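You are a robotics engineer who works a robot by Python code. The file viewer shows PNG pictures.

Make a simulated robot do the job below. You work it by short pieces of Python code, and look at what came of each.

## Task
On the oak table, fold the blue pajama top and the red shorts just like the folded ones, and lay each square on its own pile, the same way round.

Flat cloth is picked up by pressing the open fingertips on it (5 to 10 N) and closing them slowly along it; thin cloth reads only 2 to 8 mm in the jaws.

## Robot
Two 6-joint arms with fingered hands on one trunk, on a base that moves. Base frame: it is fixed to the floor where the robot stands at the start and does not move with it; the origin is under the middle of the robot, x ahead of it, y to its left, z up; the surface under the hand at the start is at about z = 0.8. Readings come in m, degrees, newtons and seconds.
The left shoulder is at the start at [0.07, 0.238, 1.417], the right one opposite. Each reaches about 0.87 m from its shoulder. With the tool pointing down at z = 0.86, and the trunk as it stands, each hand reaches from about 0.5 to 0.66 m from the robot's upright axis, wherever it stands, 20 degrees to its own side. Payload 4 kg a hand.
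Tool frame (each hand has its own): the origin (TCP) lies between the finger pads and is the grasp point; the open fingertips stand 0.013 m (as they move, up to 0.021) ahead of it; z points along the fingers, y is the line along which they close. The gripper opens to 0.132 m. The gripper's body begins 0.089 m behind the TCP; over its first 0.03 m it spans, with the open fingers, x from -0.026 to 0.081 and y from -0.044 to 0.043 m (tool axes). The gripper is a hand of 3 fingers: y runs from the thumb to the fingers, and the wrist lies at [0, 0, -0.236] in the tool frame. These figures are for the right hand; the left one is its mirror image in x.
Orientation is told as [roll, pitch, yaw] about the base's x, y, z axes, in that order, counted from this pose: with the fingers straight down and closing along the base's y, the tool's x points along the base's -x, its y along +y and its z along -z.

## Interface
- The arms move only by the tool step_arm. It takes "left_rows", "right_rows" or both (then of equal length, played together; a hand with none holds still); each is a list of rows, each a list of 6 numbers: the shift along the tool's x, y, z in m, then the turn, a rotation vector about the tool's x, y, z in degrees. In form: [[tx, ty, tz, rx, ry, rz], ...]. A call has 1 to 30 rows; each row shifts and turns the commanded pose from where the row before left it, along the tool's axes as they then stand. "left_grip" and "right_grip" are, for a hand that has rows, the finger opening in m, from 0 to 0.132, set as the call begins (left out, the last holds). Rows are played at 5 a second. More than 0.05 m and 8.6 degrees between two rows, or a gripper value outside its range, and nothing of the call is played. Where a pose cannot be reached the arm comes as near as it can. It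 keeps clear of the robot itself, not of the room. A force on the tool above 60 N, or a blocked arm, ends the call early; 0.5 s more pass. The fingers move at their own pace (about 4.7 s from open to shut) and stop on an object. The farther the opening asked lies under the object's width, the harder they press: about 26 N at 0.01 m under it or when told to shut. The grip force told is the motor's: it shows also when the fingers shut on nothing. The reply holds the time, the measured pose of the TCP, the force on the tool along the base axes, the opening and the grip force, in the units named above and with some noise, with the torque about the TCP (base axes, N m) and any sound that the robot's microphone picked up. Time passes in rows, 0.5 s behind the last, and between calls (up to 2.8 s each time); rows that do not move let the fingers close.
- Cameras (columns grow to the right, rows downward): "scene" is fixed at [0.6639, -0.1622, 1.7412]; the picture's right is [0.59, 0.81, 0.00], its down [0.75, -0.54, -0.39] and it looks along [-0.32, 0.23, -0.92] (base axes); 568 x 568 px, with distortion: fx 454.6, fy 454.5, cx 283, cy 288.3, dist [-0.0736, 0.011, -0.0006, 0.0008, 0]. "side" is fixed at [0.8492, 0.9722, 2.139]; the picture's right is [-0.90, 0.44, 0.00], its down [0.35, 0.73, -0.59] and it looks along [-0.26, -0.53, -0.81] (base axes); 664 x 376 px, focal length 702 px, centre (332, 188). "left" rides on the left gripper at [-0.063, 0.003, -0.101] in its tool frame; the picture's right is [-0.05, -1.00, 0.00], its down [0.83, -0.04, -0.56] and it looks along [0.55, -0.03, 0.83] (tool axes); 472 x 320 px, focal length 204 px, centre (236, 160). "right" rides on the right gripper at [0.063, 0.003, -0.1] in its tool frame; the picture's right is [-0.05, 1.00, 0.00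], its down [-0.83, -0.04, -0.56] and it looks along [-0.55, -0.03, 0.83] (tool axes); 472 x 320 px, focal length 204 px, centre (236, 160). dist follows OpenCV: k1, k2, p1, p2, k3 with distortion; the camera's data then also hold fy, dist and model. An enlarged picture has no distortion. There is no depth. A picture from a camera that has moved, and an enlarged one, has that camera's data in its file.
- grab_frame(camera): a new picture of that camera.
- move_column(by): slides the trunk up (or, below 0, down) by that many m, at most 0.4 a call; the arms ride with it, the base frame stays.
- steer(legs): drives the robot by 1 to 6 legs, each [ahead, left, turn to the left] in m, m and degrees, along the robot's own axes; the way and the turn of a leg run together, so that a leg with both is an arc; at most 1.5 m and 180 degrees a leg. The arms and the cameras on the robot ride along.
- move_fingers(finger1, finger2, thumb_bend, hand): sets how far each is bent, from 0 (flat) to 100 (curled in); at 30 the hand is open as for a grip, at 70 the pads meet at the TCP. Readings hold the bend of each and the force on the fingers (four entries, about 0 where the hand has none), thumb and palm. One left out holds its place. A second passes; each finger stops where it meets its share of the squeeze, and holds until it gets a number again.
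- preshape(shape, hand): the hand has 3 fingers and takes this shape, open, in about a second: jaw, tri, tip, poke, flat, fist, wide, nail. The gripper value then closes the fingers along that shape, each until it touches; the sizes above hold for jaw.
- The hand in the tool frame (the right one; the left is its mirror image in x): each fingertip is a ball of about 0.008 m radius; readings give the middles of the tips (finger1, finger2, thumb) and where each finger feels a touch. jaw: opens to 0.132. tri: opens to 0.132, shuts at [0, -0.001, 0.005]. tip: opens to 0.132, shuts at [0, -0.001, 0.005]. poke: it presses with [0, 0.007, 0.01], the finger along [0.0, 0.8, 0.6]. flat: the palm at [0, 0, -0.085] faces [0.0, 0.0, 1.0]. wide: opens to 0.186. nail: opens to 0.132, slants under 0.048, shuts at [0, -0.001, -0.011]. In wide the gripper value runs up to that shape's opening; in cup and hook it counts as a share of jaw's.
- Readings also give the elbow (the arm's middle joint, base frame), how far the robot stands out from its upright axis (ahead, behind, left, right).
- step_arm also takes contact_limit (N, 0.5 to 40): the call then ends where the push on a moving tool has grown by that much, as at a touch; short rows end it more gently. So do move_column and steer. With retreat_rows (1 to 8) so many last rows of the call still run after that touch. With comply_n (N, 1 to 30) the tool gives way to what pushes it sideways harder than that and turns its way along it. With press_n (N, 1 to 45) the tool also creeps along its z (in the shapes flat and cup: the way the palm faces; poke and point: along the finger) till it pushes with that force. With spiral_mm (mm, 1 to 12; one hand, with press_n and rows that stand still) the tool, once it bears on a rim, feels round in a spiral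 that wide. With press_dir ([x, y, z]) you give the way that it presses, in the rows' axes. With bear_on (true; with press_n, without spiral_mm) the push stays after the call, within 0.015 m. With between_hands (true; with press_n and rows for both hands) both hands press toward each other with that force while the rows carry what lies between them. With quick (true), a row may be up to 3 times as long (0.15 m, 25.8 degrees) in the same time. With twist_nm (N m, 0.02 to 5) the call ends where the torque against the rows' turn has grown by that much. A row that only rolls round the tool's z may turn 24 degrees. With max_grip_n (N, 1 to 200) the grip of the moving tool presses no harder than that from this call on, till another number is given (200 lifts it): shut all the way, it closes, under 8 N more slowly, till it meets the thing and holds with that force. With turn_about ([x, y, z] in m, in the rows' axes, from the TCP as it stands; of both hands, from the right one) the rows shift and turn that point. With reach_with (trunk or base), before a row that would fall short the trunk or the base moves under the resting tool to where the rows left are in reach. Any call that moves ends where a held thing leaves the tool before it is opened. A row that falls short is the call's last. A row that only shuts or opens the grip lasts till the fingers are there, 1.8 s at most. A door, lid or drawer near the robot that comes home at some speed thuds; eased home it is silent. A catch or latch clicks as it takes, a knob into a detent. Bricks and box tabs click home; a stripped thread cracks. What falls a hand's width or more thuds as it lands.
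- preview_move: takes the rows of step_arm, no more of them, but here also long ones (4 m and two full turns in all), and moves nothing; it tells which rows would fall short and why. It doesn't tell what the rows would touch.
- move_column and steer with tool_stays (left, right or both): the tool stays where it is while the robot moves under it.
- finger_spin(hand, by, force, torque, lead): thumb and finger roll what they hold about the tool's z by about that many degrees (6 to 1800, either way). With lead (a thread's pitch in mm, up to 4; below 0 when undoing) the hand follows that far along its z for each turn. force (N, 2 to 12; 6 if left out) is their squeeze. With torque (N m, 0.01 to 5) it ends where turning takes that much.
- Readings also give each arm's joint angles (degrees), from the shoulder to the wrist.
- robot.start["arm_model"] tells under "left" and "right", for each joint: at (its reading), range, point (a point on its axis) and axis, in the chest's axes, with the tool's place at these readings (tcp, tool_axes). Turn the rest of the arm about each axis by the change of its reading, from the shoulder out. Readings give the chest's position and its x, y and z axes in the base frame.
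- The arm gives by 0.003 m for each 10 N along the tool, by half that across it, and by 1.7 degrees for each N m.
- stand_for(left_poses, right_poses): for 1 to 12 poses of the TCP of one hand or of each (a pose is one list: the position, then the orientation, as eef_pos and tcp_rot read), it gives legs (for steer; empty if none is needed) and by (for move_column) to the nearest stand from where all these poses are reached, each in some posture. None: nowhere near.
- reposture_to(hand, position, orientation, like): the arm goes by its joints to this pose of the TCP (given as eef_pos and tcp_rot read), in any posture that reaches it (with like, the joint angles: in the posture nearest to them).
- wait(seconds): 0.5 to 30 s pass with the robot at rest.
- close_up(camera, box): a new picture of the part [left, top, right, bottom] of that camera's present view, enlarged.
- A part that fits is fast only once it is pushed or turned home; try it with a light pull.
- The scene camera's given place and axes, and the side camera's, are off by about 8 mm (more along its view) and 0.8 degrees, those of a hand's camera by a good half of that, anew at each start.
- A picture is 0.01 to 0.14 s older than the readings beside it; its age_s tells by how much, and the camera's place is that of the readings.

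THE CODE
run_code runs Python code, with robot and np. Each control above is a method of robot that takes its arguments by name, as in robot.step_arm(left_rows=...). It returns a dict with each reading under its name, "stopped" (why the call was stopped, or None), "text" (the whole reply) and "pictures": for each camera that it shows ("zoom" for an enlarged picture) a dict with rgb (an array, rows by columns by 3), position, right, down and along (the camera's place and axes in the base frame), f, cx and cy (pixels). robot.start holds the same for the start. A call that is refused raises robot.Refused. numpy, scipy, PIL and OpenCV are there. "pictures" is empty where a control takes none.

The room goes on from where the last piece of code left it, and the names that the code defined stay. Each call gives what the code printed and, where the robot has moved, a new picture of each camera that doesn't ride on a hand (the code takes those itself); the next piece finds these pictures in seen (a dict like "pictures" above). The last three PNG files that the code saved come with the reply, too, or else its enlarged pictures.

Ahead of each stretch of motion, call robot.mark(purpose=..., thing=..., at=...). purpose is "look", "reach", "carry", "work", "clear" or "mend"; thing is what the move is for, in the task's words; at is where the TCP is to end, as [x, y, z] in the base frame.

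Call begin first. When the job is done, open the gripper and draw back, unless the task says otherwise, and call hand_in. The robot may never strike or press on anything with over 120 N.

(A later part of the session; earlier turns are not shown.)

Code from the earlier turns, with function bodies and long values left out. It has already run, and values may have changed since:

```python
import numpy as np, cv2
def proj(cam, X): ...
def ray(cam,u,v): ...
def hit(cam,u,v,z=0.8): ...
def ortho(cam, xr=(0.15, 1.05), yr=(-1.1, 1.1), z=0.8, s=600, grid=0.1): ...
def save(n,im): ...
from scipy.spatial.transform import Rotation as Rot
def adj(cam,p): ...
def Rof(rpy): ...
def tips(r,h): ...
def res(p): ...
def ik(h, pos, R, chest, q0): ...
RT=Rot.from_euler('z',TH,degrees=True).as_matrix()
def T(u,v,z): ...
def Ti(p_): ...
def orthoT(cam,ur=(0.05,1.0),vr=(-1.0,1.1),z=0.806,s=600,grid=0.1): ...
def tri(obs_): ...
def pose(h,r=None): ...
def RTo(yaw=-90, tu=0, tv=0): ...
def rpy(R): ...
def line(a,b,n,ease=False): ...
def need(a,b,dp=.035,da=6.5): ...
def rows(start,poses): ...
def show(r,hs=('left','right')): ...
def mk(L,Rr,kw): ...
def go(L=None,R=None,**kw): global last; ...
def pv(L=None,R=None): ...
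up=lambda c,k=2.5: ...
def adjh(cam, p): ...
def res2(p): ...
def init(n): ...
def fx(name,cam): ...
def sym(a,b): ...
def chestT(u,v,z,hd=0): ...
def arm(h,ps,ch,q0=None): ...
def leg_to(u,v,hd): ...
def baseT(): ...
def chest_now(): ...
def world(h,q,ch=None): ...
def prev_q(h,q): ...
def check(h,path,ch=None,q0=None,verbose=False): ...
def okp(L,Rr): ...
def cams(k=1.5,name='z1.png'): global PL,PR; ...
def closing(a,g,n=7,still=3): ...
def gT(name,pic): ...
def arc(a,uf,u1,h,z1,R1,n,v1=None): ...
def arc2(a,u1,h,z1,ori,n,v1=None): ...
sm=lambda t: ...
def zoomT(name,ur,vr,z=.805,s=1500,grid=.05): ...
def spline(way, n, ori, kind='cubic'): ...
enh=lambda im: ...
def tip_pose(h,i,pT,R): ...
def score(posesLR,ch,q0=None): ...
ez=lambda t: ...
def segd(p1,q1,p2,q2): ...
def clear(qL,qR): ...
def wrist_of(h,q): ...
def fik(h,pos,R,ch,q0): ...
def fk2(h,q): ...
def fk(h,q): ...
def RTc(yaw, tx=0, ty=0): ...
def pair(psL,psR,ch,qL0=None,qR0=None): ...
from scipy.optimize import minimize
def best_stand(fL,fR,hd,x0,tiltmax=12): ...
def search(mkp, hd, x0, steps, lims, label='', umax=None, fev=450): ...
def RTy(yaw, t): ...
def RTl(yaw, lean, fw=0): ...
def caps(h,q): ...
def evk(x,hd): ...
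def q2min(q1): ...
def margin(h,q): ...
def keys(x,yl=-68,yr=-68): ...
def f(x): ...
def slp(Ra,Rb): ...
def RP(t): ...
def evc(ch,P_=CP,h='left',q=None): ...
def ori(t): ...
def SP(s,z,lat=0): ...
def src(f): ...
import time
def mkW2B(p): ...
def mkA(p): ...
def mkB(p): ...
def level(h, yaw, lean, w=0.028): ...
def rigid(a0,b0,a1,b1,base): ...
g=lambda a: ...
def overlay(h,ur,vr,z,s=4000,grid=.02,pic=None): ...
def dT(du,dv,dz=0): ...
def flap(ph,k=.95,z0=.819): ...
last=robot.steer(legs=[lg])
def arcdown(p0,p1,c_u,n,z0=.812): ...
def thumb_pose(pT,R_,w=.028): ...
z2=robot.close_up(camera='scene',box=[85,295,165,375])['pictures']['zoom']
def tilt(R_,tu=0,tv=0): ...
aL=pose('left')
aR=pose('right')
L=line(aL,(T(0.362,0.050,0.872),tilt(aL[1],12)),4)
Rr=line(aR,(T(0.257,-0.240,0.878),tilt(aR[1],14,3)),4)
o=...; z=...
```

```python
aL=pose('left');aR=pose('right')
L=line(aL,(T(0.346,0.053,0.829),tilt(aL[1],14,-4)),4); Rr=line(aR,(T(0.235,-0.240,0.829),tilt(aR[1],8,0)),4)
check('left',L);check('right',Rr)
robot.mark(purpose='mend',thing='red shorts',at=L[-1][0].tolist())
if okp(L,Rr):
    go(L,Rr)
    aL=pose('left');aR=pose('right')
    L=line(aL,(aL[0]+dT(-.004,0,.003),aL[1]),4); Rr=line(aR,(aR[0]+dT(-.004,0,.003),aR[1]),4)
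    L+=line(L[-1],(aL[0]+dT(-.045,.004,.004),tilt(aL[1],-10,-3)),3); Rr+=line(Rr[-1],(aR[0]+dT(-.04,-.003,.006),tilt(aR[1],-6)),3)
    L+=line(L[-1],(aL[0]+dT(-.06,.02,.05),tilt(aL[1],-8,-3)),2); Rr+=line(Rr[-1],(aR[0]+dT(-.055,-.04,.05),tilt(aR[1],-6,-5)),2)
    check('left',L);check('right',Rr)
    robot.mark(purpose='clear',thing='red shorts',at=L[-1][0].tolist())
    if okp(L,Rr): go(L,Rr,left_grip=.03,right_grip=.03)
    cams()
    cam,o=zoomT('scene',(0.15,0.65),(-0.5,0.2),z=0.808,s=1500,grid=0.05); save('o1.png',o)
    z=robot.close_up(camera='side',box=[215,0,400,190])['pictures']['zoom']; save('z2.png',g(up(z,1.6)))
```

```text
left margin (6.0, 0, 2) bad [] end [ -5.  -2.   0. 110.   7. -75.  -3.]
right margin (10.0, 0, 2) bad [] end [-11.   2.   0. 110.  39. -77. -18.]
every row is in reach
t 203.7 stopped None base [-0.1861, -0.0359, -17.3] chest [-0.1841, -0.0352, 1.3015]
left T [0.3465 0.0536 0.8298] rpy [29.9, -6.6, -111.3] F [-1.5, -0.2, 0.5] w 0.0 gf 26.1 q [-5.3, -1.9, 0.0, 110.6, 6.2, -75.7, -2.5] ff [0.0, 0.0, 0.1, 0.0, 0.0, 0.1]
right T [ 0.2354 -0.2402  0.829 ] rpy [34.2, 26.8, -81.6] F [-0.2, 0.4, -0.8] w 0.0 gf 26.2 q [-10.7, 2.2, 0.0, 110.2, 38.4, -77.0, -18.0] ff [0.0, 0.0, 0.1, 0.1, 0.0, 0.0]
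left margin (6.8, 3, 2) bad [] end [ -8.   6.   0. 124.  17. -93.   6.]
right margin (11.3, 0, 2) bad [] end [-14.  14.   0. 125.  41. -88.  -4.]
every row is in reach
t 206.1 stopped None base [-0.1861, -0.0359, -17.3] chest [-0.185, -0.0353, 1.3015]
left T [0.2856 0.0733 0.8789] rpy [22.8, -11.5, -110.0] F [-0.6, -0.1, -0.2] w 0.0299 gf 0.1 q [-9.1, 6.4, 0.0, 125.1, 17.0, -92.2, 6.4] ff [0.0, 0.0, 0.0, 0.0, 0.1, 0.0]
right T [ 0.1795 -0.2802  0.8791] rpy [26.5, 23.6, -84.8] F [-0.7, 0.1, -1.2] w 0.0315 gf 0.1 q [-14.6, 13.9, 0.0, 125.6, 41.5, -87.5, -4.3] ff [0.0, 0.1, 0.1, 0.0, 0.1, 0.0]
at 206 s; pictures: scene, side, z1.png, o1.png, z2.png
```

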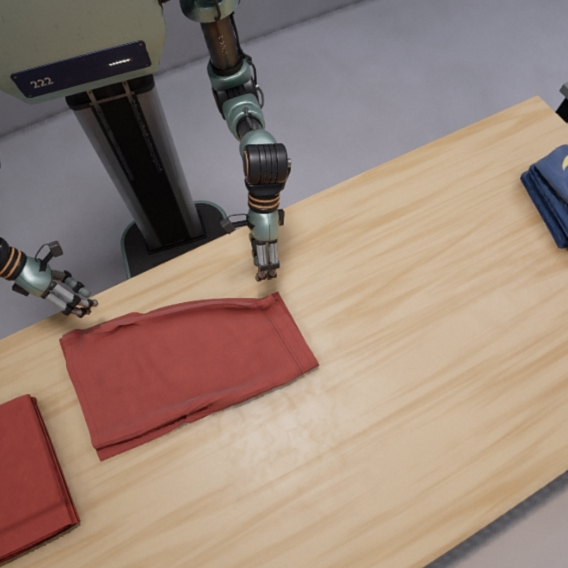

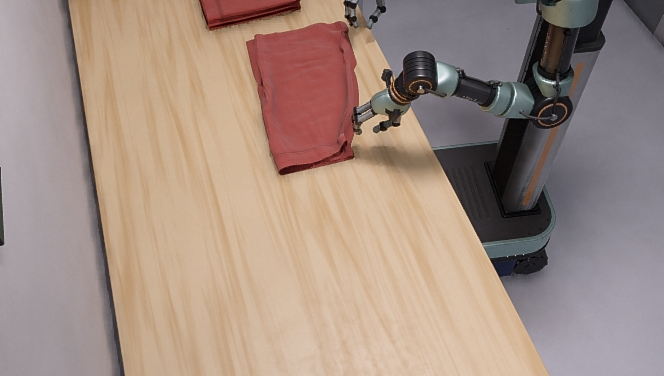

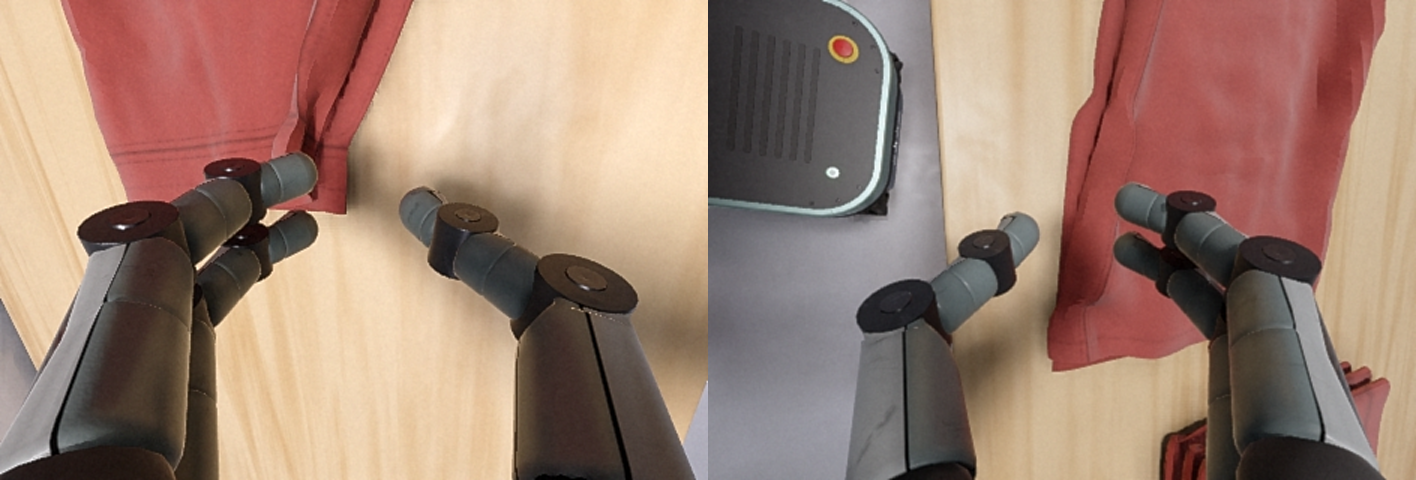

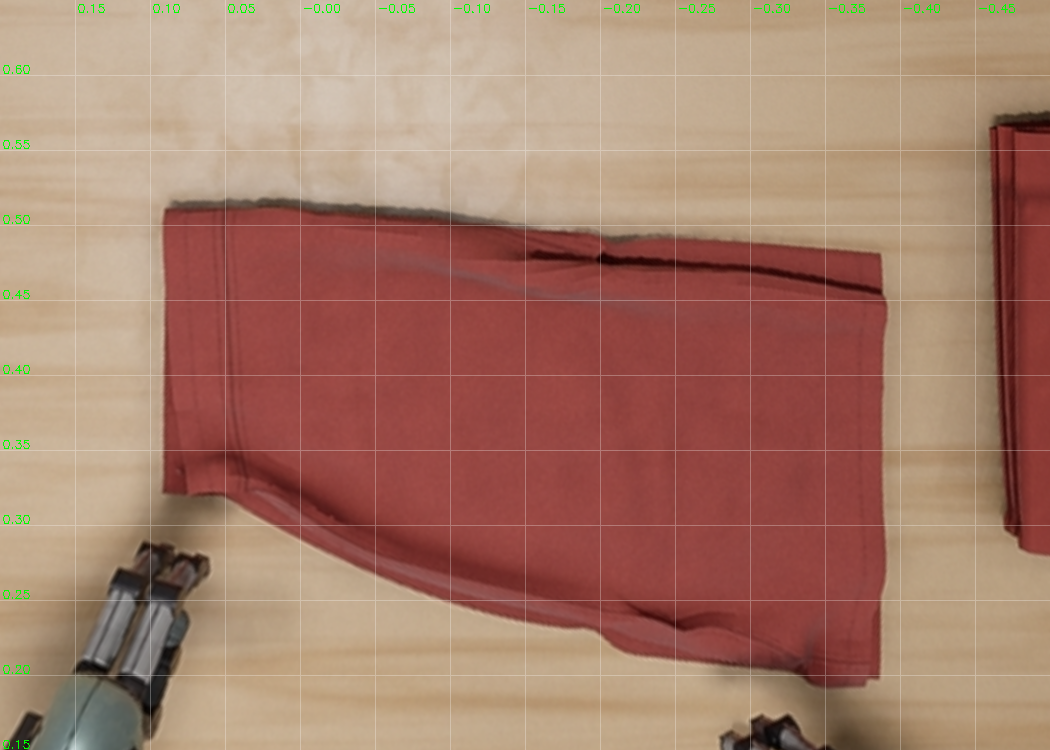

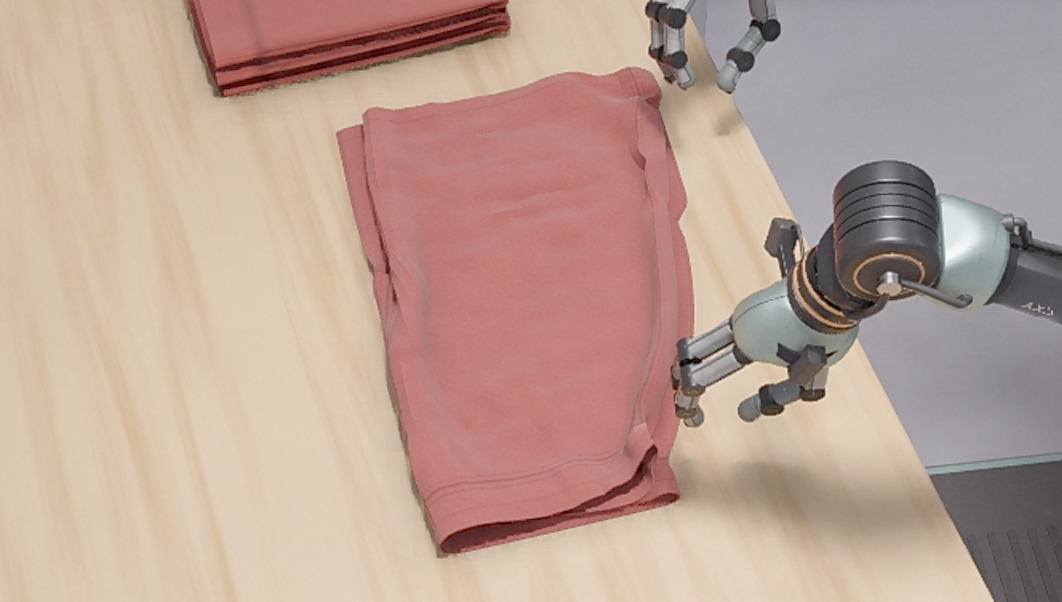

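```python
t0=time.time()
UL,UR=0.441,0.216
def multi(mkposes,x0,steps,lims,fev=400,label='',umax=None):
    lims=np.array(lims,float); Q={}
    def ev(x):
        x=x.copy(); x[4:]=np.clip(x[4:],lims[:,0],lims[:,1]); hd=x[3]
        um=(.134-.04-max(-.05*np.cos(np.radians(hd))+.105*abs(np.sin(np.radians(hd))),-.05))*100 if umax is None else umax
        x[0]=min(x[0],um); x[2]=np.clip(x[2],110,149)
        ch=chestT(x[0]/100,x[1]/100,x[2]/100,hd); rs=[]
        for k,(a_,b_) in enumerate(mkposes(x[4:])):
            r=pair(a_,b_,ch,*Q.get(k,(None,None))); rs.append(r)
            if r[0]>-8: Q[k]=(r[1],r[2])
        return x,rs
    def f(x):
        xc,rs=ev(x); s_=np.array([r[0] for r in rs]); return -s_.min()-.05*s_.mean()+.05*np.abs(x-xc).sum()
    x0=np.array(x0,float)
    for k in range(3):
        r=minimize(f,x0,method='Nelder-Mead',options=dict(maxfev=fev,initial_simplex=np.vstack([x0,x0+np.diag(np.r_[3,3,4,5,steps])/(1+k*.5)])));x0=ev(r.x)[0]
    x,rs=ev(x0); print(label,x.round(1).tolist())
    for r in rs: print('   ',round(r[0],1),r[1].round().astype(int).tolist(),r[2].round().astype(int).tolist(),round(r[3],3))
    return x
def OB(yaw,lean_u,tl=0):  # closing along v, fingers on the -v side; lean_u>0: fingers toward +u; tl: fingers toward -v
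    return tilt(RTl(yaw,-lean_u),0,-tl)
def mkB(p):
    return [((T(UL,-0.362,0.816),OB(-180,p[0])),(T(UR,-0.362,0.816),OB(-180,p[1]))),
            ((T(UL,-0.312,0.915),OB(-180,p[2],p[4])),(T(UR,-0.312,0.915),OB(-180,p[3],p[4])))]
xB=multi(mkB,[4,8,121,-50,-10,20,-10,30,10],[6,6,6,6,6],[(-22,22),(-22,22),(-35,35),(-35,40),(0,35)],fev=300)
print(time.time()-t0)
```

```text
[3.5, 12.7, 126.9, -55.8, 0.7, 22.0, -11.5, 39.2, 1.9]
    1.1 [53, -17, 0, 30, -11, -84, -19] [9, -8, 0, 100, 10, -96, 37] 0.085
    1.5 [44, -13, 0, 65, 3, -113, -24] [0, -7, 0, 123, 24, -98, 41] 0.145
3.9743454456329346
at 206 s; pictures: none, as the robot has not moved
```

```python
t0=time.time()
def mkB(p):
    return [((T(UL,-0.362,0.816),OB(-180+p[5],p[0])),(T(UR,-0.362,0.816),OB(-180+p[6],p[1]))),
            ((T(UL,-0.312,0.915),OB(-180+p[5],p[2],p[4])),(T(UR,-0.312,0.915),OB(-180+p[6],p[3],p[4])))]
for x0 in [[4,12,126,-55,0,25,-10,35,5,0,0],[0,2,122,-40,-20,25,-25,35,10,10,-10],[-5,-8,125,-25,-25,25,-25,35,0,15,-15],[4,18,120,-62,10,25,0,35,15,0,0]]:
    xB=multi(mkB,x0,[6,6,6,6,6,8,8],[(-28,28),(-28,28),(-40,40),(-40,45),(0,35),(-20,25),(-25,20)],fev=500)
print(time.time()-t0)
```

```text
[3.3, 10.8, 129.2, -57.4, -4.2, 28.0, -10.9, 45.0, 8.4, 6.1, 20.0]
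    3.7 [47, -13, 0, 38, -5, -87, -17] [11, -5, 0, 92, 22, -95, 17] 0.108
    4.0 [33, -9, 0, 80, 7, -110, -20] [1, -5, 0, 116, 35, -98, 20] 0.154
 [4.1, 7.8, 128.9, -52.4, -25.2, 28.0, -40.0, 42.7, 1.0, 25.0, 9.8]
    6.1 [43, -9, 0, 44, 18, -90, -7] [-1, -2, 0, 107, 22, -92, 31] 0.151
    6.1 [34, -1, 0, 71, 41, -109, 0] [-9, 0, 0, 127, 36, -93, 38] 0.184
 [-0.6, 7.1, 125.7, -49.4, -12.9, 28.0, -37.5, 44.1, 3.7, 25.0, 20.0]
    4.4 [49, -13, 0, 39, 5, -91, -6] [6, -5, 0, 105, 22, -99, 26] 0.129
    5.0 [41, 0, 0, 65, 41, -110, -3] [-1, -4, 0, 125, 35, -102, 33] 0.182
 [2.4, 17.4, 124.5, -62.7, 9.7, 28.0, 1.5, 45.0, 5.3, -20.0, 20.0]
    3.8 [51, -14, 0, 38, -16, -85, -36] [27, -7, 0, 77, 21, -98, 15] 0.092
    3.9 [43, -11, 0, 73, -8, -110, -43] [19, -6, 0, 102, 38, -105, 22] 0.138
25.421514749526978
at 206 s; pictures: none, as the robot has not moved
```

```python
def evalset(ch,ps):
    out=[]
    for a_,b_ in ps:
        r=pair(a_,b_,ch); out.append((round(float(r[4].min()),1),int(r[4].argmin()+1),round(float(r[5].min()),1),int(r[5].argmin()+1),round(float(r[3]),3)))
    return out
PS=[((T(UL,-0.368,0.814),OB(-160,-22)),(T(UR,-0.368,0.814),OB(-178,26))),
    ((T(UL,-0.352,0.816),OB(-160,-22)),(T(UR,-0.352,0.816),OB(-178,26))),
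    ((T(UL,-0.312,0.910),OB(-170,-34,5)),(T(UR,-0.312,0.910),OB(-178,40,5))),
    ((T(UL,-0.280,0.835),OB(-190,-28,10)),(T(UR,-0.280,0.835),OB(-165,38,10)))]
for st in [(0.041,0.078,-52),(0.04,0.09,-53),(0.045,0.10,-54),(0.03,0.07,-50),(0.03,0.09,-52),(0.04,0.11,-56),(0.04,0.08,-55),(0.02,0.06,-48)]:
    print(st,evalset(chestT(st[0],st[1],1.3015,st[2]),PS))
```

```text
(0.041, 0.078, -52) [(1.2, 4, 5.0, 2, 0.139), (5.3, 4, 2.5, 2, 0.139), (4.6, 6, -0.5, 2, 0.189), (7.6, 2, -4.1, 2, 0.176)]
(0.04, 0.09, -53) [(-0.6, 4, 5.1, 2, 0.139), (3.4, 4, 2.8, 2, 0.139), (5.9, 6, 0.5, 2, 0.189), (8.5, 2, -3.1, 2, 0.176)]
(0.045, 0.1, -54) [(-1.3, 4, 5.8, 2, 0.139), (2.8, 4, 3.6, 2, 0.139), (6.7, 6, 2.4, 2, 0.189), (8.7, 2, -1.5, 2, 0.176)]
(0.03, 0.07, -50) [(-0.5, 4, 4.9, 2, 0.139), (3.5, 4, 2.3, 2, 0.139), (4.9, 6, -2.0, 2, 0.189), (7.4, 2, -5.4, 2, 0.176)]
(0.03, 0.09, -52) [(-1.4, 4, 5.0, 2, 0.146), (1.0, 4, 2.7, 2, 0.139), (6.9, 6, -0.2, 2, 0.189), (9.1, 2, -3.7, 2, 0.176)]
(0.04, 0.11, -56) [(-1.4, 4, 3.5, 2, 0.142), (2.1, 4, 1.5, 2, 0.139), (7.5, 6, -0.4, 2, 0.189), (11.1, 2, -3.5, 2, 0.176)]
(0.04, 0.08, -55) [(4.0, 4, 0.9, 2, 0.139), (7.4, 2, -1.5, 2, 0.139), (4.1, 6, -6.0, 2, 0.189), (8.4, 6, -8.1, 2, 0.176)]
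(0.02, 0.06, -48) [(-1.4, 4, 4.7, 2, 0.141), (2.2, 4, 1.8, 2, 0.139), (5.0, 6, -4.0, 2, 0.189), (7.2, 2, -7.0, 2, 0.176)]
at 206 s; pictures: none, as the robot has not moved
```

```python
t0=time.time()
def mkB(p):
    return [((T(UL,-0.366,0.814),OB(-180+p[0],p[1])),(T(UR,-0.366,0.814),OB(-180+p[2],p[3]))),
            ((T(UL,-0.352,0.816),OB(-180+p[0],p[1])),(T(UR,-0.352,0.816),OB(-180+p[2],p[3]))),
            ((T(UL,-0.315,0.905),OB(-175,p[4],p[6])),(T(UR,-0.315,0.905),OB(-178,p[5],p[6]))),
            ((T(UL,-0.283,0.835),OB(-190,p[7],p[9])),(T(UR,-0.283,0.835),OB(-168,p[8],p[9])))]
for x0 in [[4,10,128,-54,20,-15,2,26,-30,42,5,-25,42,5],[4,13,126,-57,10,-5,5,27,-20,42,5,-15,44,0],[2,8,125,-50,20,-20,0,27,-30,42,5,-25,44,0]]:
    xB=multi(mkB,x0,[6]*10,[(-10,25),(-26,26),(-15,10),(-28,28),(-40,40),(-40,45),(-5,35),(-40,40),(-40,45),(-10,30)],fev=500)
print(time.time()-t0)
```

```text
[3.9, 9.4, 128.0, -53.4, 25.0, -19.3, 7.4, 28.0, -40.0, 45.0, 5.1, -20.6, 45.0, 4.8]
    4.5 [46, -11, 0, 40, 12, -88, -4] [2, -2, 0, 104, 22, -92, 33] 0.14
    4.5 [42, -11, 0, 47, 11, -92, -4] [0, -4, 0, 107, 20, -93, 32] 0.14
    4.5 [46, -2, 0, 50, 38, -111, -23] [-12, -3, 0, 128, 31, -85, 37] 0.191
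    4.9 [35, -8, 0, 64, 12, -108, -39] [-15, -4, 0, 118, 35, -81, 22] 0.176
 [3.3, 12.6, 125.5, -57.0, 12.6, -3.0, 7.7, 28.0, -23.6, 44.2, 4.9, -15.6, 45.0, 1.9]
    2.2 [53, -15, 0, 33, -6, -88, -8] [11, -5, 0, 98, 21, -96, 30] 0.107
    2.2 [48, -14, 0, 43, -7, -93, -10] [9, -6, 0, 101, 19, -97, 30] 0.107
    2.2 [44, -5, 0, 64, 22, -113, -18] [-2, -6, 0, 123, 29, -93, 36] 0.18
    4.7 [38, -8, 0, 63, 8, -110, -36] [-5, -4, 0, 113, 36, -89, 25] 0.165
 [2.7, 8.1, 128.0, -51.5, 25.0, -18.3, 9.5, 27.8, -39.9, 44.5, 1.6, -23.5, 43.3, -4.9]
    3.8 [47, -12, 0, 38, 10, -88, -5] [1, -3, 0, 105, 22, -92, 32] 0.137
    3.8 [43, -11, 0, 46, 10, -92, -5] [-1, -5, 0, 108, 20, -93, 32] 0.137
    3.9 [50, -3, 0, 43, 35, -111, -24] [-12, -4, 0, 128, 31, -87, 41] 0.191
    6.0 [46, -9, 0, 43, 10, -109, -38] [-12, -2, 0, 115, 39, -85, 31] 0.178
35.08000707626343
at 206 s; pictures: none, as the robot has not moved
```

```python
PS=mkB([25,-21,7,28,-36,45,3,-20,45,0])
for st in [(0.039,0.094,-53.4),(0.045,0.09,-53.4),(0.05,0.095,-54),(0.05,0.085,-53),(0.055,0.10,-55),(0.045,0.08,-52)]:
    print(st,evalset(chestT(st[0],st[1],1.3015,st[2]),PS))
# where the hands ride during the drive
b=np.array(baseT())
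def ride(p,b0,b1):
    th=np.radians(b1[2]-b0[2]); Rm=np.array([[np.cos(th),-np.sin(th)],[np.sin(th),np.cos(th)]])
    return np.r_[Rm@(p[:2]-np.array(b0[:2]))+np.array(b1[:2]),p[2]]
for h in ['left','right']: print(h,ride(Ti(pose(h)[0]),b,(0.05,0.093,-53.8)).round(3))
print(leg_to(0.05,0.093,-53.8))
```

```text
(0.039, 0.094, -53.4) [(1.4, 4, 7.0, 2, 0.143), (5.1, 4, 5.1, 2, 0.143), (6.6, 6, 7.4, 2, 0.191), (5.1, 2, 8.0, 2, 0.174)]
(0.045, 0.09, -53.4) [(3.1, 4, 7.4, 2, 0.143), (4.9, 2, 5.6, 2, 0.143), (5.4, 6, 8.2, 2, 0.191), (4.2, 2, 8.6, 2, 0.174)]
(0.05, 0.095, -54) [(3.2, 4, 8.0, 2, 0.143), (4.8, 2, 6.2, 2, 0.143), (5.6, 6, 9.4, 2, 0.191), (4.1, 2, 9.4, 2, 0.174)]
(0.05, 0.085, -53) [(4.5, 4, 8.2, 2, 0.143), (3.7, 2, 6.3, 2, 0.143), (4.5, 6, 9.3, 2, 0.191), (3.1, 2, 9.4, 2, 0.174)]
(0.055, 0.1, -55) [(3.7, 4, 7.9, 2, 0.143), (5.0, 2, 6.2, 2, 0.143), (5.6, 6, 9.8, 2, 0.191), (4.3, 2, 9.7, 2, 0.174)]
(0.045, 0.08, -52) [(3.9, 4, 8.2, 2, 0.143), (3.6, 2, 6.2, 2, 0.143), (4.6, 6, 8.8, 2, 0.191), (3.0, 2, 9.0, 2, 0.174)]
left [ 0.476 -0.137  0.879]
right [ 0.152 -0.314  0.879]
[0.11748102917918495, 0.2582468627481818, -44.64999999999999]
at 206 s; pictures: none, as the robot has not moved
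```

```python
robot.mark(purpose='reach',thing='red shorts',at=T(UL,-0.366,0.83).tolist())
last=robot.steer(legs=[leg_to(0.046,0.087,-53.6)]); show(last); print(baseT(),last['stopped'])
print(evalset(chest_now(),PS))
cams()
cam,o=zoomT('scene',(0.15,0.65),(-0.5,0.2),z=0.808,s=1500,grid=0.05); save('o1.png',o)
```

```text
t 209.0 stopped None base [0.059, 0.082, -62.1] chest [0.0613, 0.0799, 1.3015]
left T [ 0.4738 -0.1423  0.8789] rpy [22.8, -11.6, -154.6] F [-0.5, 1.0, -0.2] w 0.0297 gf 0.1 q [-8.9, 6.3, 0.0, 125.0, 16.9, -92.3, 6.4] ff [0.1, 0.0, 0.1, 0.0, 0.0, 0.1]
right T [ 0.1508 -0.3195  0.879 ] rpy [26.4, 23.7, -129.4] F [-0.7, 0.3, -1.1] w 0.0315 gf 0.1 q [-14.5, 13.8, 0.0, 125.5, 41.6, -87.5, -4.3] ff [0.0, 0.0, 0.0, 0.0, 0.1, 0.0]
(np.float64(0.0468), np.float64(0.0895), -53.95) None
[(4.8, 4, 7.0, 2, 0.143), (4.6, 2, 5.2, 2, 0.143), (4.5, 6, 7.8, 2, 0.191), (4.0, 2, 8.3, 2, 0.174)]
at 209 s; pictures: scene, side, z1.png, o1.png
```

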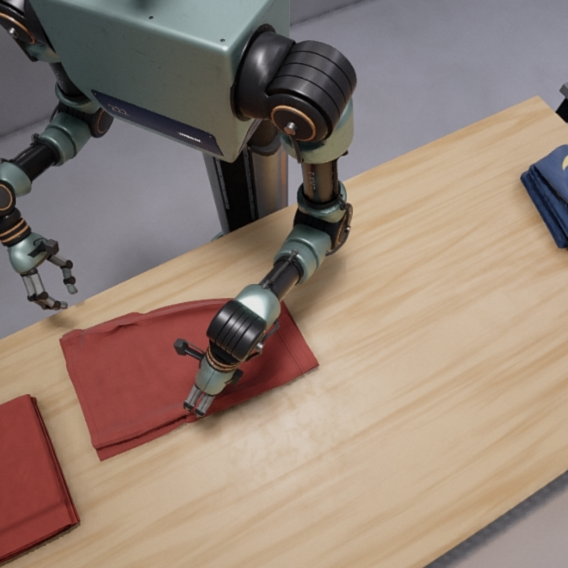

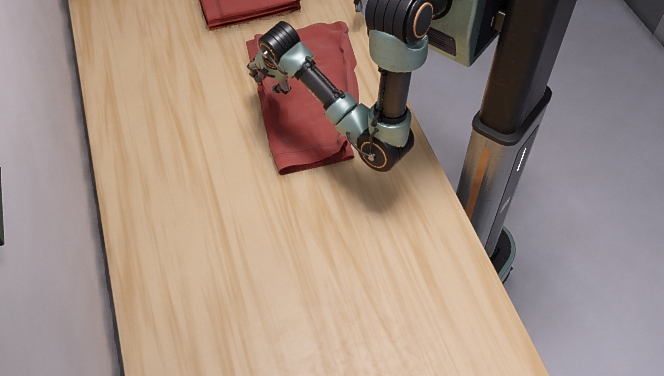

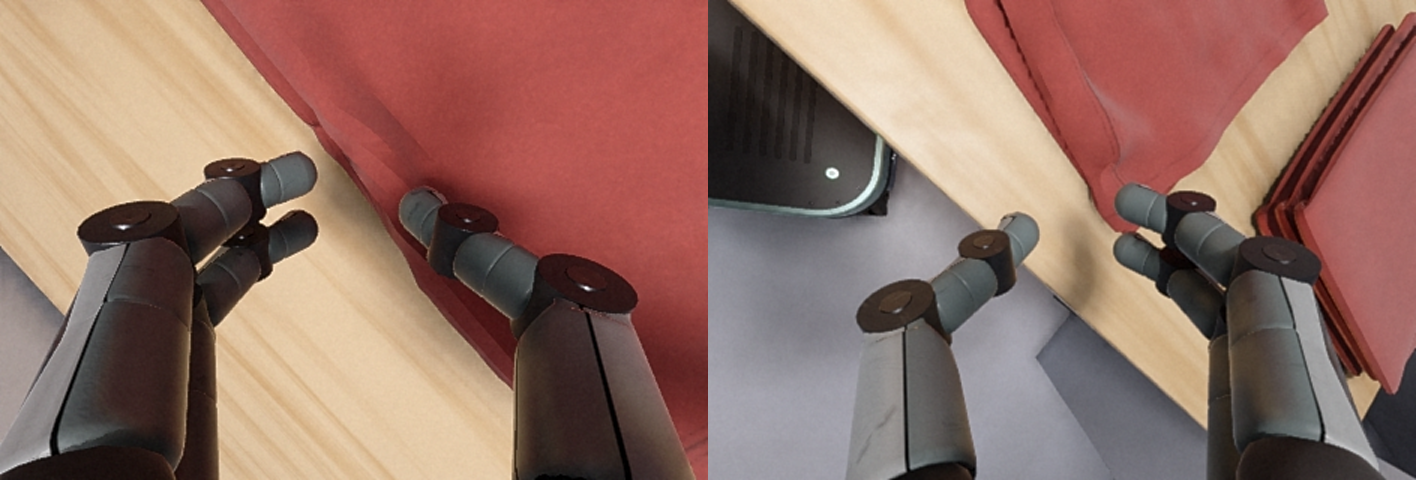

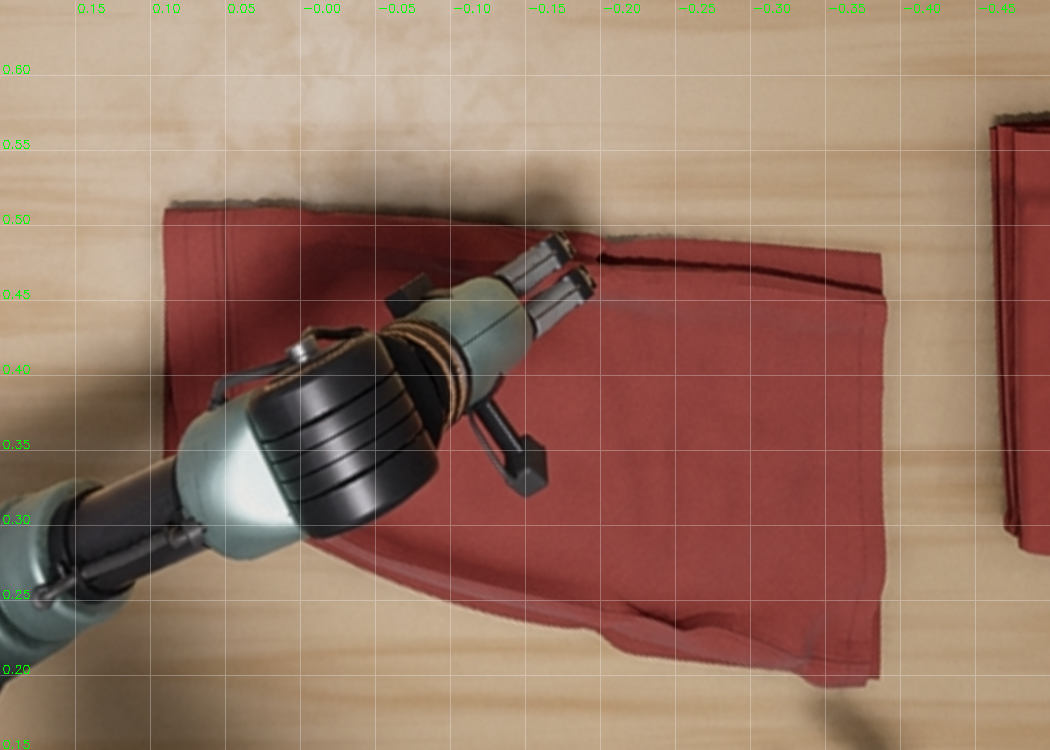

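```python
def low_pose(h,pT,R_,w):
    s=1 if h=='right' else -1
    tp=np.array([[.012*s,w/2+.008,.005],[-.012*s,w/2+.008,.005],[0,-w/2-.009,.004]])
    i=int(np.argmin((R_@tp.T)[2,:2])); p=T(*pT)-R_@tp[i]
    print(h,[Ti(p+R_@t_).round(3).tolist() for t_ in tp]); return (p,R_)
W=.035
OL=level('left',-158,20,W); OR=level('right',-175,-27,W)
gL=low_pose('left',(0.459,-0.383,0.826),OL,W); gR=low_pose('right',(0.208,-0.386,0.828),OR,W)
print(evalset(chest_now(),[(gL,gR),((gL[0]+dT(-.006,.016,-.012),OL),(gR[0]+dT(0,.016,-.014),OR))]))
aL=pose('left');aR=pose('right'); eL=Ti(gL[0]); eR=Ti(gR[0]); n=10
L=spline([Ti(aL[0]),(0.452,-0.29,0.872),eL],n,slp(aL[1],OL),'pchip')+[gL]
Rr=spline([Ti(aR[0]),(0.20,-0.355,0.865),eR],n,slp(aR[1],OR),'pchip')+[gR]
check('left',L);check('right',Rr)
robot.mark(purpose='reach',thing='red shorts',at=gL[0].tolist())
if okp(L,Rr):
    go(L,Rr,left_grip=W,right_grip=W); cams()
    save('o1.png',np.hstack([overlay('left',(.37,.53),(-.45,-.29),.806),overlay('right',(.14,.30),(-.45,-.29),.806)]))
    print([[Ti(t_).round(3).tolist() for t_ in tips(last,h)] for h in ['left','right']])
```

```text
left [[0.438, -0.391, 0.834], [0.459, -0.383, 0.826], [0.428, -0.34, 0.826]]
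right [[0.229, -0.384, 0.839], [0.208, -0.386, 0.828], [0.217, -0.333, 0.828]]
[(2.2, 2, 0.1, 2, 0.134), (1.2, 2, -2.2, 2, 0.128)]
left margin (-0.5, 5, 2) bad [] end [ 36. -11.   0.  57.  11. -90.  -6.]
right margin (0.1, 9, 2) bad [] end [ -6.  -9.   0. 112.  10. -86.  32.]
left hand would fall short: row 6, 7, 8, 9, 10 (row 6: the arm would meet the robot's body; short by 0.019 m and 2.0 degrees; another posture of the arm reaches the last pose; with reach_with the robot looks for a place from which the rows are in reach)
at 209 s; pictures: scene, side
```

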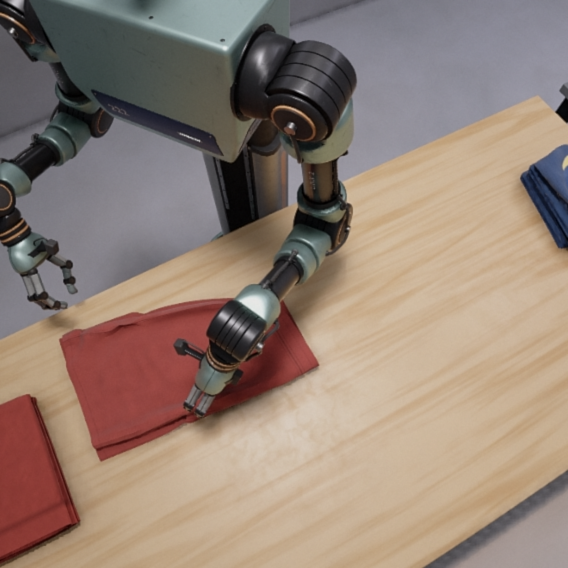

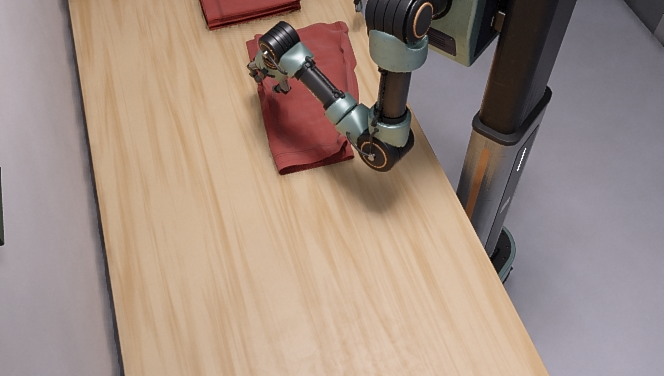

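```python
def level2(h,yaw,lean,w,dz=0.):
    s=1 if h=='right' else -1
    tp=np.array([[.012*s,w/2+.008,.005],[-.012*s,w/2+.008,.005],[0,-w/2-.009,.004]])
    best=min(np.arange(-12,12,.25),key=lambda f:abs((RTl(yaw,lean,f)@tp.T)[2,2]-(RTl(yaw,lean,f)@tp.T)[2,:2].min()-dz))
    return RTl(yaw,lean,best)
def low_pose(h,pT,R_,w,pr=False):
    s=1 if h=='right' else -1
    tp=np.array([[.012*s,w/2+.008,.005],[-.012*s,w/2+.008,.005],[0,-w/2-.009,.004]])
    i=int(np.argmin((R_@tp.T)[2,:2])); p=T(*pT)-R_@tp[i]
    if pr: print(h,[Ti(p+R_@t_).round(3).tolist() for t_ in tp])
    return (p,R_)
def mg(h,ps,ch=None):
    q,e=fik(h,*ps,ch or chest_now(),[40,-5,0,60,0,-95,-5] if h=='left' else [0,-4,0,105,20,-92,32]); m=margin(h,q); return (round(float(m.min()-e*1000),1),int(m.argmin()+1))
for yw in [-150,-158,-166]:
    for ln in [18,22,26,30]:
        O=level2('left',yw,ln,W,.002); p=low_pose('left',(0.459,-0.383,0.811),O,W)
        print('L',yw,ln,mg('left',p),mg('left',(p[0]+dT(-.006,.016,0),O)))
for yw in [-160,-170,-180]:
    for ln in [27,30,33]:
        O=level2('right',yw,-ln,W,.002); p=low_pose('right',(0.207,-0.386,0.811),O,W)
        print('R',yw,ln,mg('right',p),mg('right',(p[0]+dT(0,.016,0),O)))
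```

```text
L -150 18 (1.2, 2) (-0.2, 2)
L -150 22 (2.6, 2) (1.3, 2)
L -150 26 (4.0, 2) (2.9, 2)
L -150 30 (5.3, 2) (4.3, 2)
L -158 18 (2.6, 2) (1.2, 2)
L -158 22 (4.2, 2) (2.9, 2)
L -158 26 (5.8, 2) (4.6, 2)
L -158 30 (7.2, 2) (6.2, 2)
L -166 18 (4.0, 2) (2.5, 2)
L -166 22 (5.7, 2) (4.3, 2)
L -166 26 (5.2, 4) (6.2, 2)
L -166 30 (4.6, 4) (7.8, 2)
R -160 27 (7.5, 2) (5.3, 2)
R -160 30 (9.5, 2) (7.3, 2)
R -160 33 (11.4, 2) (9.4, 2)
R -170 27 (4.3, 2) (1.8, 2)
R -170 30 (6.0, 2) (3.6, 2)
R -170 33 (7.8, 2) (5.5, 2)
R -180 27 (0.3, 2) (-2.3, 2)
R -180 30 (1.6, 2) (-1.0, 2)
R -180 33 (3.3, 2) (0.6, 2)
at 209 s; pictures: none, as the robot has not moved
```

```python
OL=level2('left',-166,22,W,.002); OR=level2('right',-164,-28,W,.002)
gL=low_pose('left',(0.456,-0.384,0.825),OL,W,1); gR=low_pose('right',(0.217,-0.386,0.829),OR,W,1)
aL=pose('left');aR=pose('right'); eL=Ti(gL[0]); eR=Ti(gR[0]); n=10
fl=slp(aL[1],OL)
L=spline([Ti(aL[0]),(0.465,-0.28,0.872),eL],n,lambda t:fl(t/.65),'pchip')+[gL]
Rr=spline([Ti(aR[0]),(0.195,-0.355,0.868),eR],n,slp(aR[1],OR),'pchip')+[gR]
check('left',L);check('right',Rr)
robot.mark(purpose='reach',thing='red shorts',at=gL[0].tolist())
if okp(L,Rr):
    go(L,Rr,left_grip=W,right_grip=W); cams()
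    save('o1.png',np.hstack([overlay('left',(.37,.53),(-.45,-.29),.806),overlay('right',(.14,.30),(-.45,-.29),.806)]))
    print([[Ti(t_).round(3).tolist() for t_ in tips(last,h)] for h in ['left','right']])
```

```text
left [[0.434, -0.389, 0.834], [0.456, -0.384, 0.825], [0.432, -0.337, 0.827]]
right [[0.237, -0.38, 0.84], [0.217, -0.386, 0.829], [0.215, -0.333, 0.831]]
left margin (5.1, 10, 2) bad [] end [ 42. -10.   0.  47.  15. -91. -14.]
right margin (4.9, 9, 2) bad [] end [ -1.  -4.   0. 108.  20. -91.  24.]
every row is in reach
t 211.6 stopped None base [0.0592, 0.0821, -62.1] chest [0.0615, 0.079, 1.3015]
left T [ 0.4395 -0.3612  0.8328] rpy [3.9, -22.0, -174.2] F [-0.7, 0.6, -0.4] w 0.0341 gf 0.1 q [40.5, -10.3, 0.0, 49.3, 14.5, -92.0, -14.2] ff [0.1, 0.0, 0.0, 0.1, 0.0, 0.0]
right T [ 0.2183 -0.3579  0.8369] rpy [6.2, 28.1, -172.0] F [-0.2, 0.6, -0.9] w 0.0352 gf 0.1 q [-2.2, -4.0, 0.0, 109.3, 20.1, -90.9, 23.9] ff [0.0, 0.0, 0.0, 0.1, 0.0, 0.0]
Traceback (most recent call last):
  File "code120", line 12, in <module>
    save('o1.png',np.hstack([overlay('left',(.37,.53),(-.45,-.29),.806),overlay('right',(.14,.30),(-.45,-.29),.806)]))
                  ~~~~~~~~~^^^^^^^^^^^^^^^^^^^^^^^^^^^^^^^^^^^^^^^^^^^^^^^^^^^^^^^^^^^^^^^^^^^^^^^^^^^^^^^^^^^^^^^^^^
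ValueError: all the input array dimensions except for the concatenation axis must match exactly, but along dimension 0, the array at index 0 has size 640 and the array at index 1 has size 639
at 212 s; pictures: scene, side, z1.png
```

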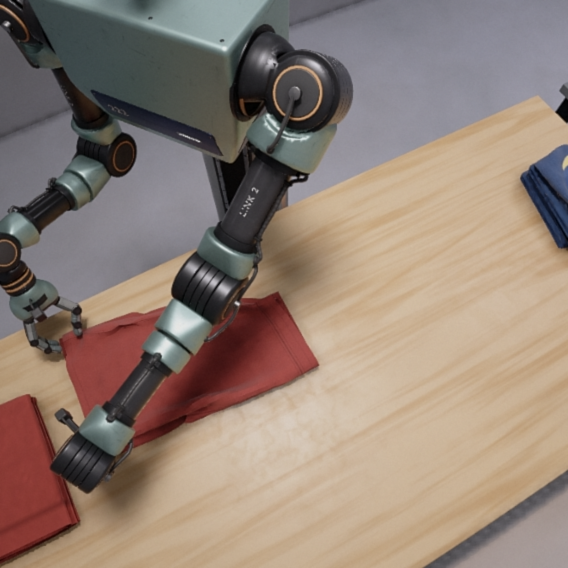

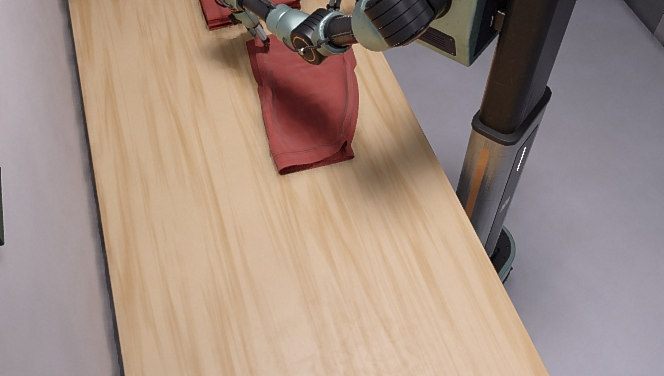

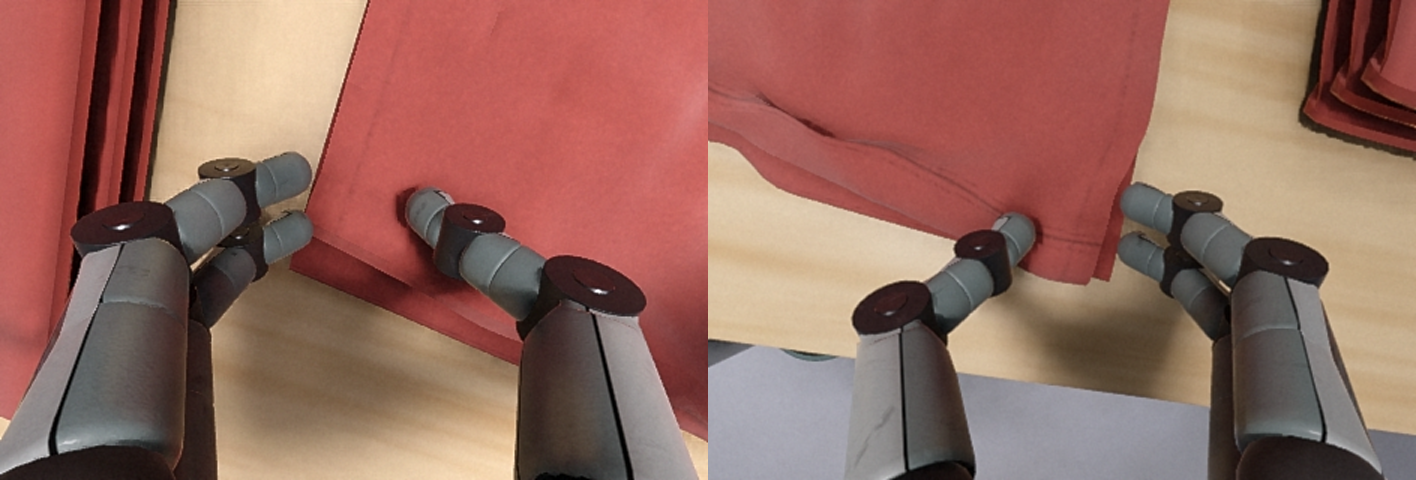

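```python
def hs(*ims):
    h_=min(i.shape[0] for i in ims); return np.hstack([i[:h_] for i in ims])
save('o1.png',hs(g(overlay('left',(.37,.53),(-.45,-.29),.805)),g(overlay('right',(.14,.30),(-.45,-.29),.805))))
print([[Ti(t_).round(3).tolist() for t_ in tips(last,h)] for h in ['left','right']])
```

```text
[[[0.433, -0.389, 0.834], [0.455, -0.383, 0.825], [0.43, -0.336, 0.828]], [[0.237, -0.379, 0.841], [0.216, -0.385, 0.829], [0.214, -0.332, 0.831]]]
at 212 s; pictures: o1.png
```

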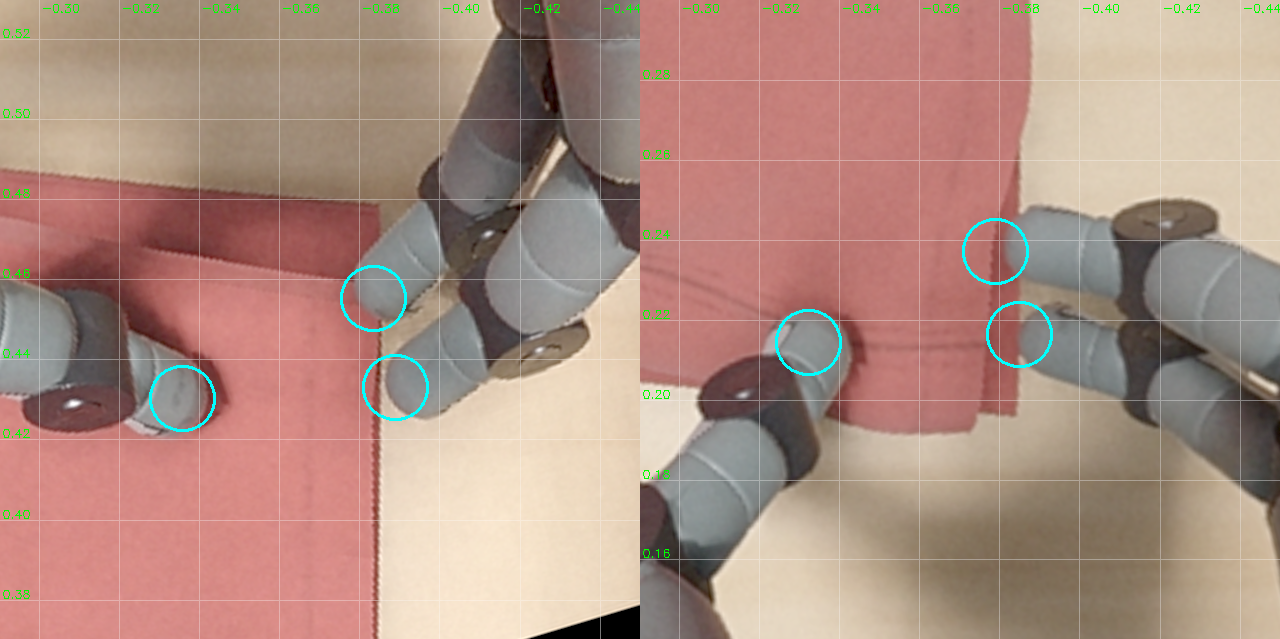

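```python
robot.mark(purpose='reach',thing='red shorts',at=T(UL,-0.345,0.818).tolist())
aL=pose('left');aR=pose('right')
g1L=(aL[0]+dT(.004,.002,-.008),aL[1]); g1R=(aR[0]+dT(-.003,.004,-.011),aR[1])
go([g1L]*5,[g1R]*5,press_n=7)
print([[Ti(t_).round(3).tolist() for t_ in tips(last,h)] for h in ['left','right']])
thL=Ti(tips(last,'left')[2]); thR=Ti(tips(last,'right')[2])
ok=all(3<abs(last[h+'_force'][2])<12 for h in ['left','right'])
if ok:
    aL=pose('left');aR=pose('right')
    def inward(a,d):
        y=a[1][:,1].copy(); y[2]=0; return a[0]-d*y/np.linalg.norm(y)
    go(closing(aL,(inward(aL,.014),aL[1]),6,3),closing(aR,(inward(aR,.014),aR[1]),6,3),press_n=7,left_grip=0,right_grip=0)
    print([[Ti(t_).round(3).tolist() for t_ in tips(last,h)] for h in ['left','right']])
cams()
z=robot.close_up(camera='left',box=[180,70,330,220])['pictures']['zoom']; z2=robot.close_up(camera='right',box=[170,70,320,220])['pictures']['zoom']
save('z2.png',hs(g(up(z,2)),g(up(z2,2))))
```

```text
t 213.1 stopped None base [0.0592, 0.0821, -62.1] chest [0.0607, 0.0803, 1.3017]
left T [ 0.4411 -0.3612  0.8174] rpy [4.1, -21.9, -174.2] F [0.7, 1.5, 5.9] w 0.035 gf 0.0 q [41.4, -9.8, 0.0, 44.8, 14.9, -88.5, -15.3] ff [0.0, 0.1, 0.0, 0.0, 0.0, 0.1]
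right T [ 0.2211 -0.3537  0.819 ] rpy [6.1, 28.2, -171.9] F [-2.3, 0.7, 6.6] w 0.0345 gf 0.1 q [-2.8, -4.7, 0.0, 106.5, 19.6, -87.9, 22.5] ff [0.0, 0.1, 0.0, 0.0, 0.0, 0.1]
[[[0.435, -0.389, 0.818], [0.457, -0.383, 0.81], [0.432, -0.336, 0.812]], [[0.24, -0.375, 0.823], [0.219, -0.381, 0.811], [0.217, -0.328, 0.813]]]
t 215.5 stopped None base [0.0592, 0.0821, -62.1] chest [0.0609, 0.0793, 1.3015]
left T [ 0.4356 -0.35    0.8163] rpy [4.4, -22.0, -174.4] F [-2.0, 0.2, 7.0] w 0.0 gf 26.1 q [37.3, -10.0, 0.0, 51.6, 14.5, -91.1, -15.2] ff [0.0, 0.0, 0.1, 0.0, 0.1, 0.0]
right T [ 0.2202 -0.3421  0.8183] rpy [6.4, 28.2, -171.9] F [1.2, -1.7, 5.4] w 0.0 gf 26.5 q [-4.9, -6.5, 0.0, 108.5, 17.7, -87.8, 21.6] ff [0.0, 0.0, 0.0, 0.0, 0.0, 0.0]
[[[0.424, -0.358, 0.816], [0.45, -0.36, 0.809], [0.434, -0.347, 0.813]], [[0.234, -0.343, 0.82], [0.215, -0.358, 0.81], [0.221, -0.338, 0.815]]]
at 216 s; pictures: scene, side, z1.png, z2.png
```

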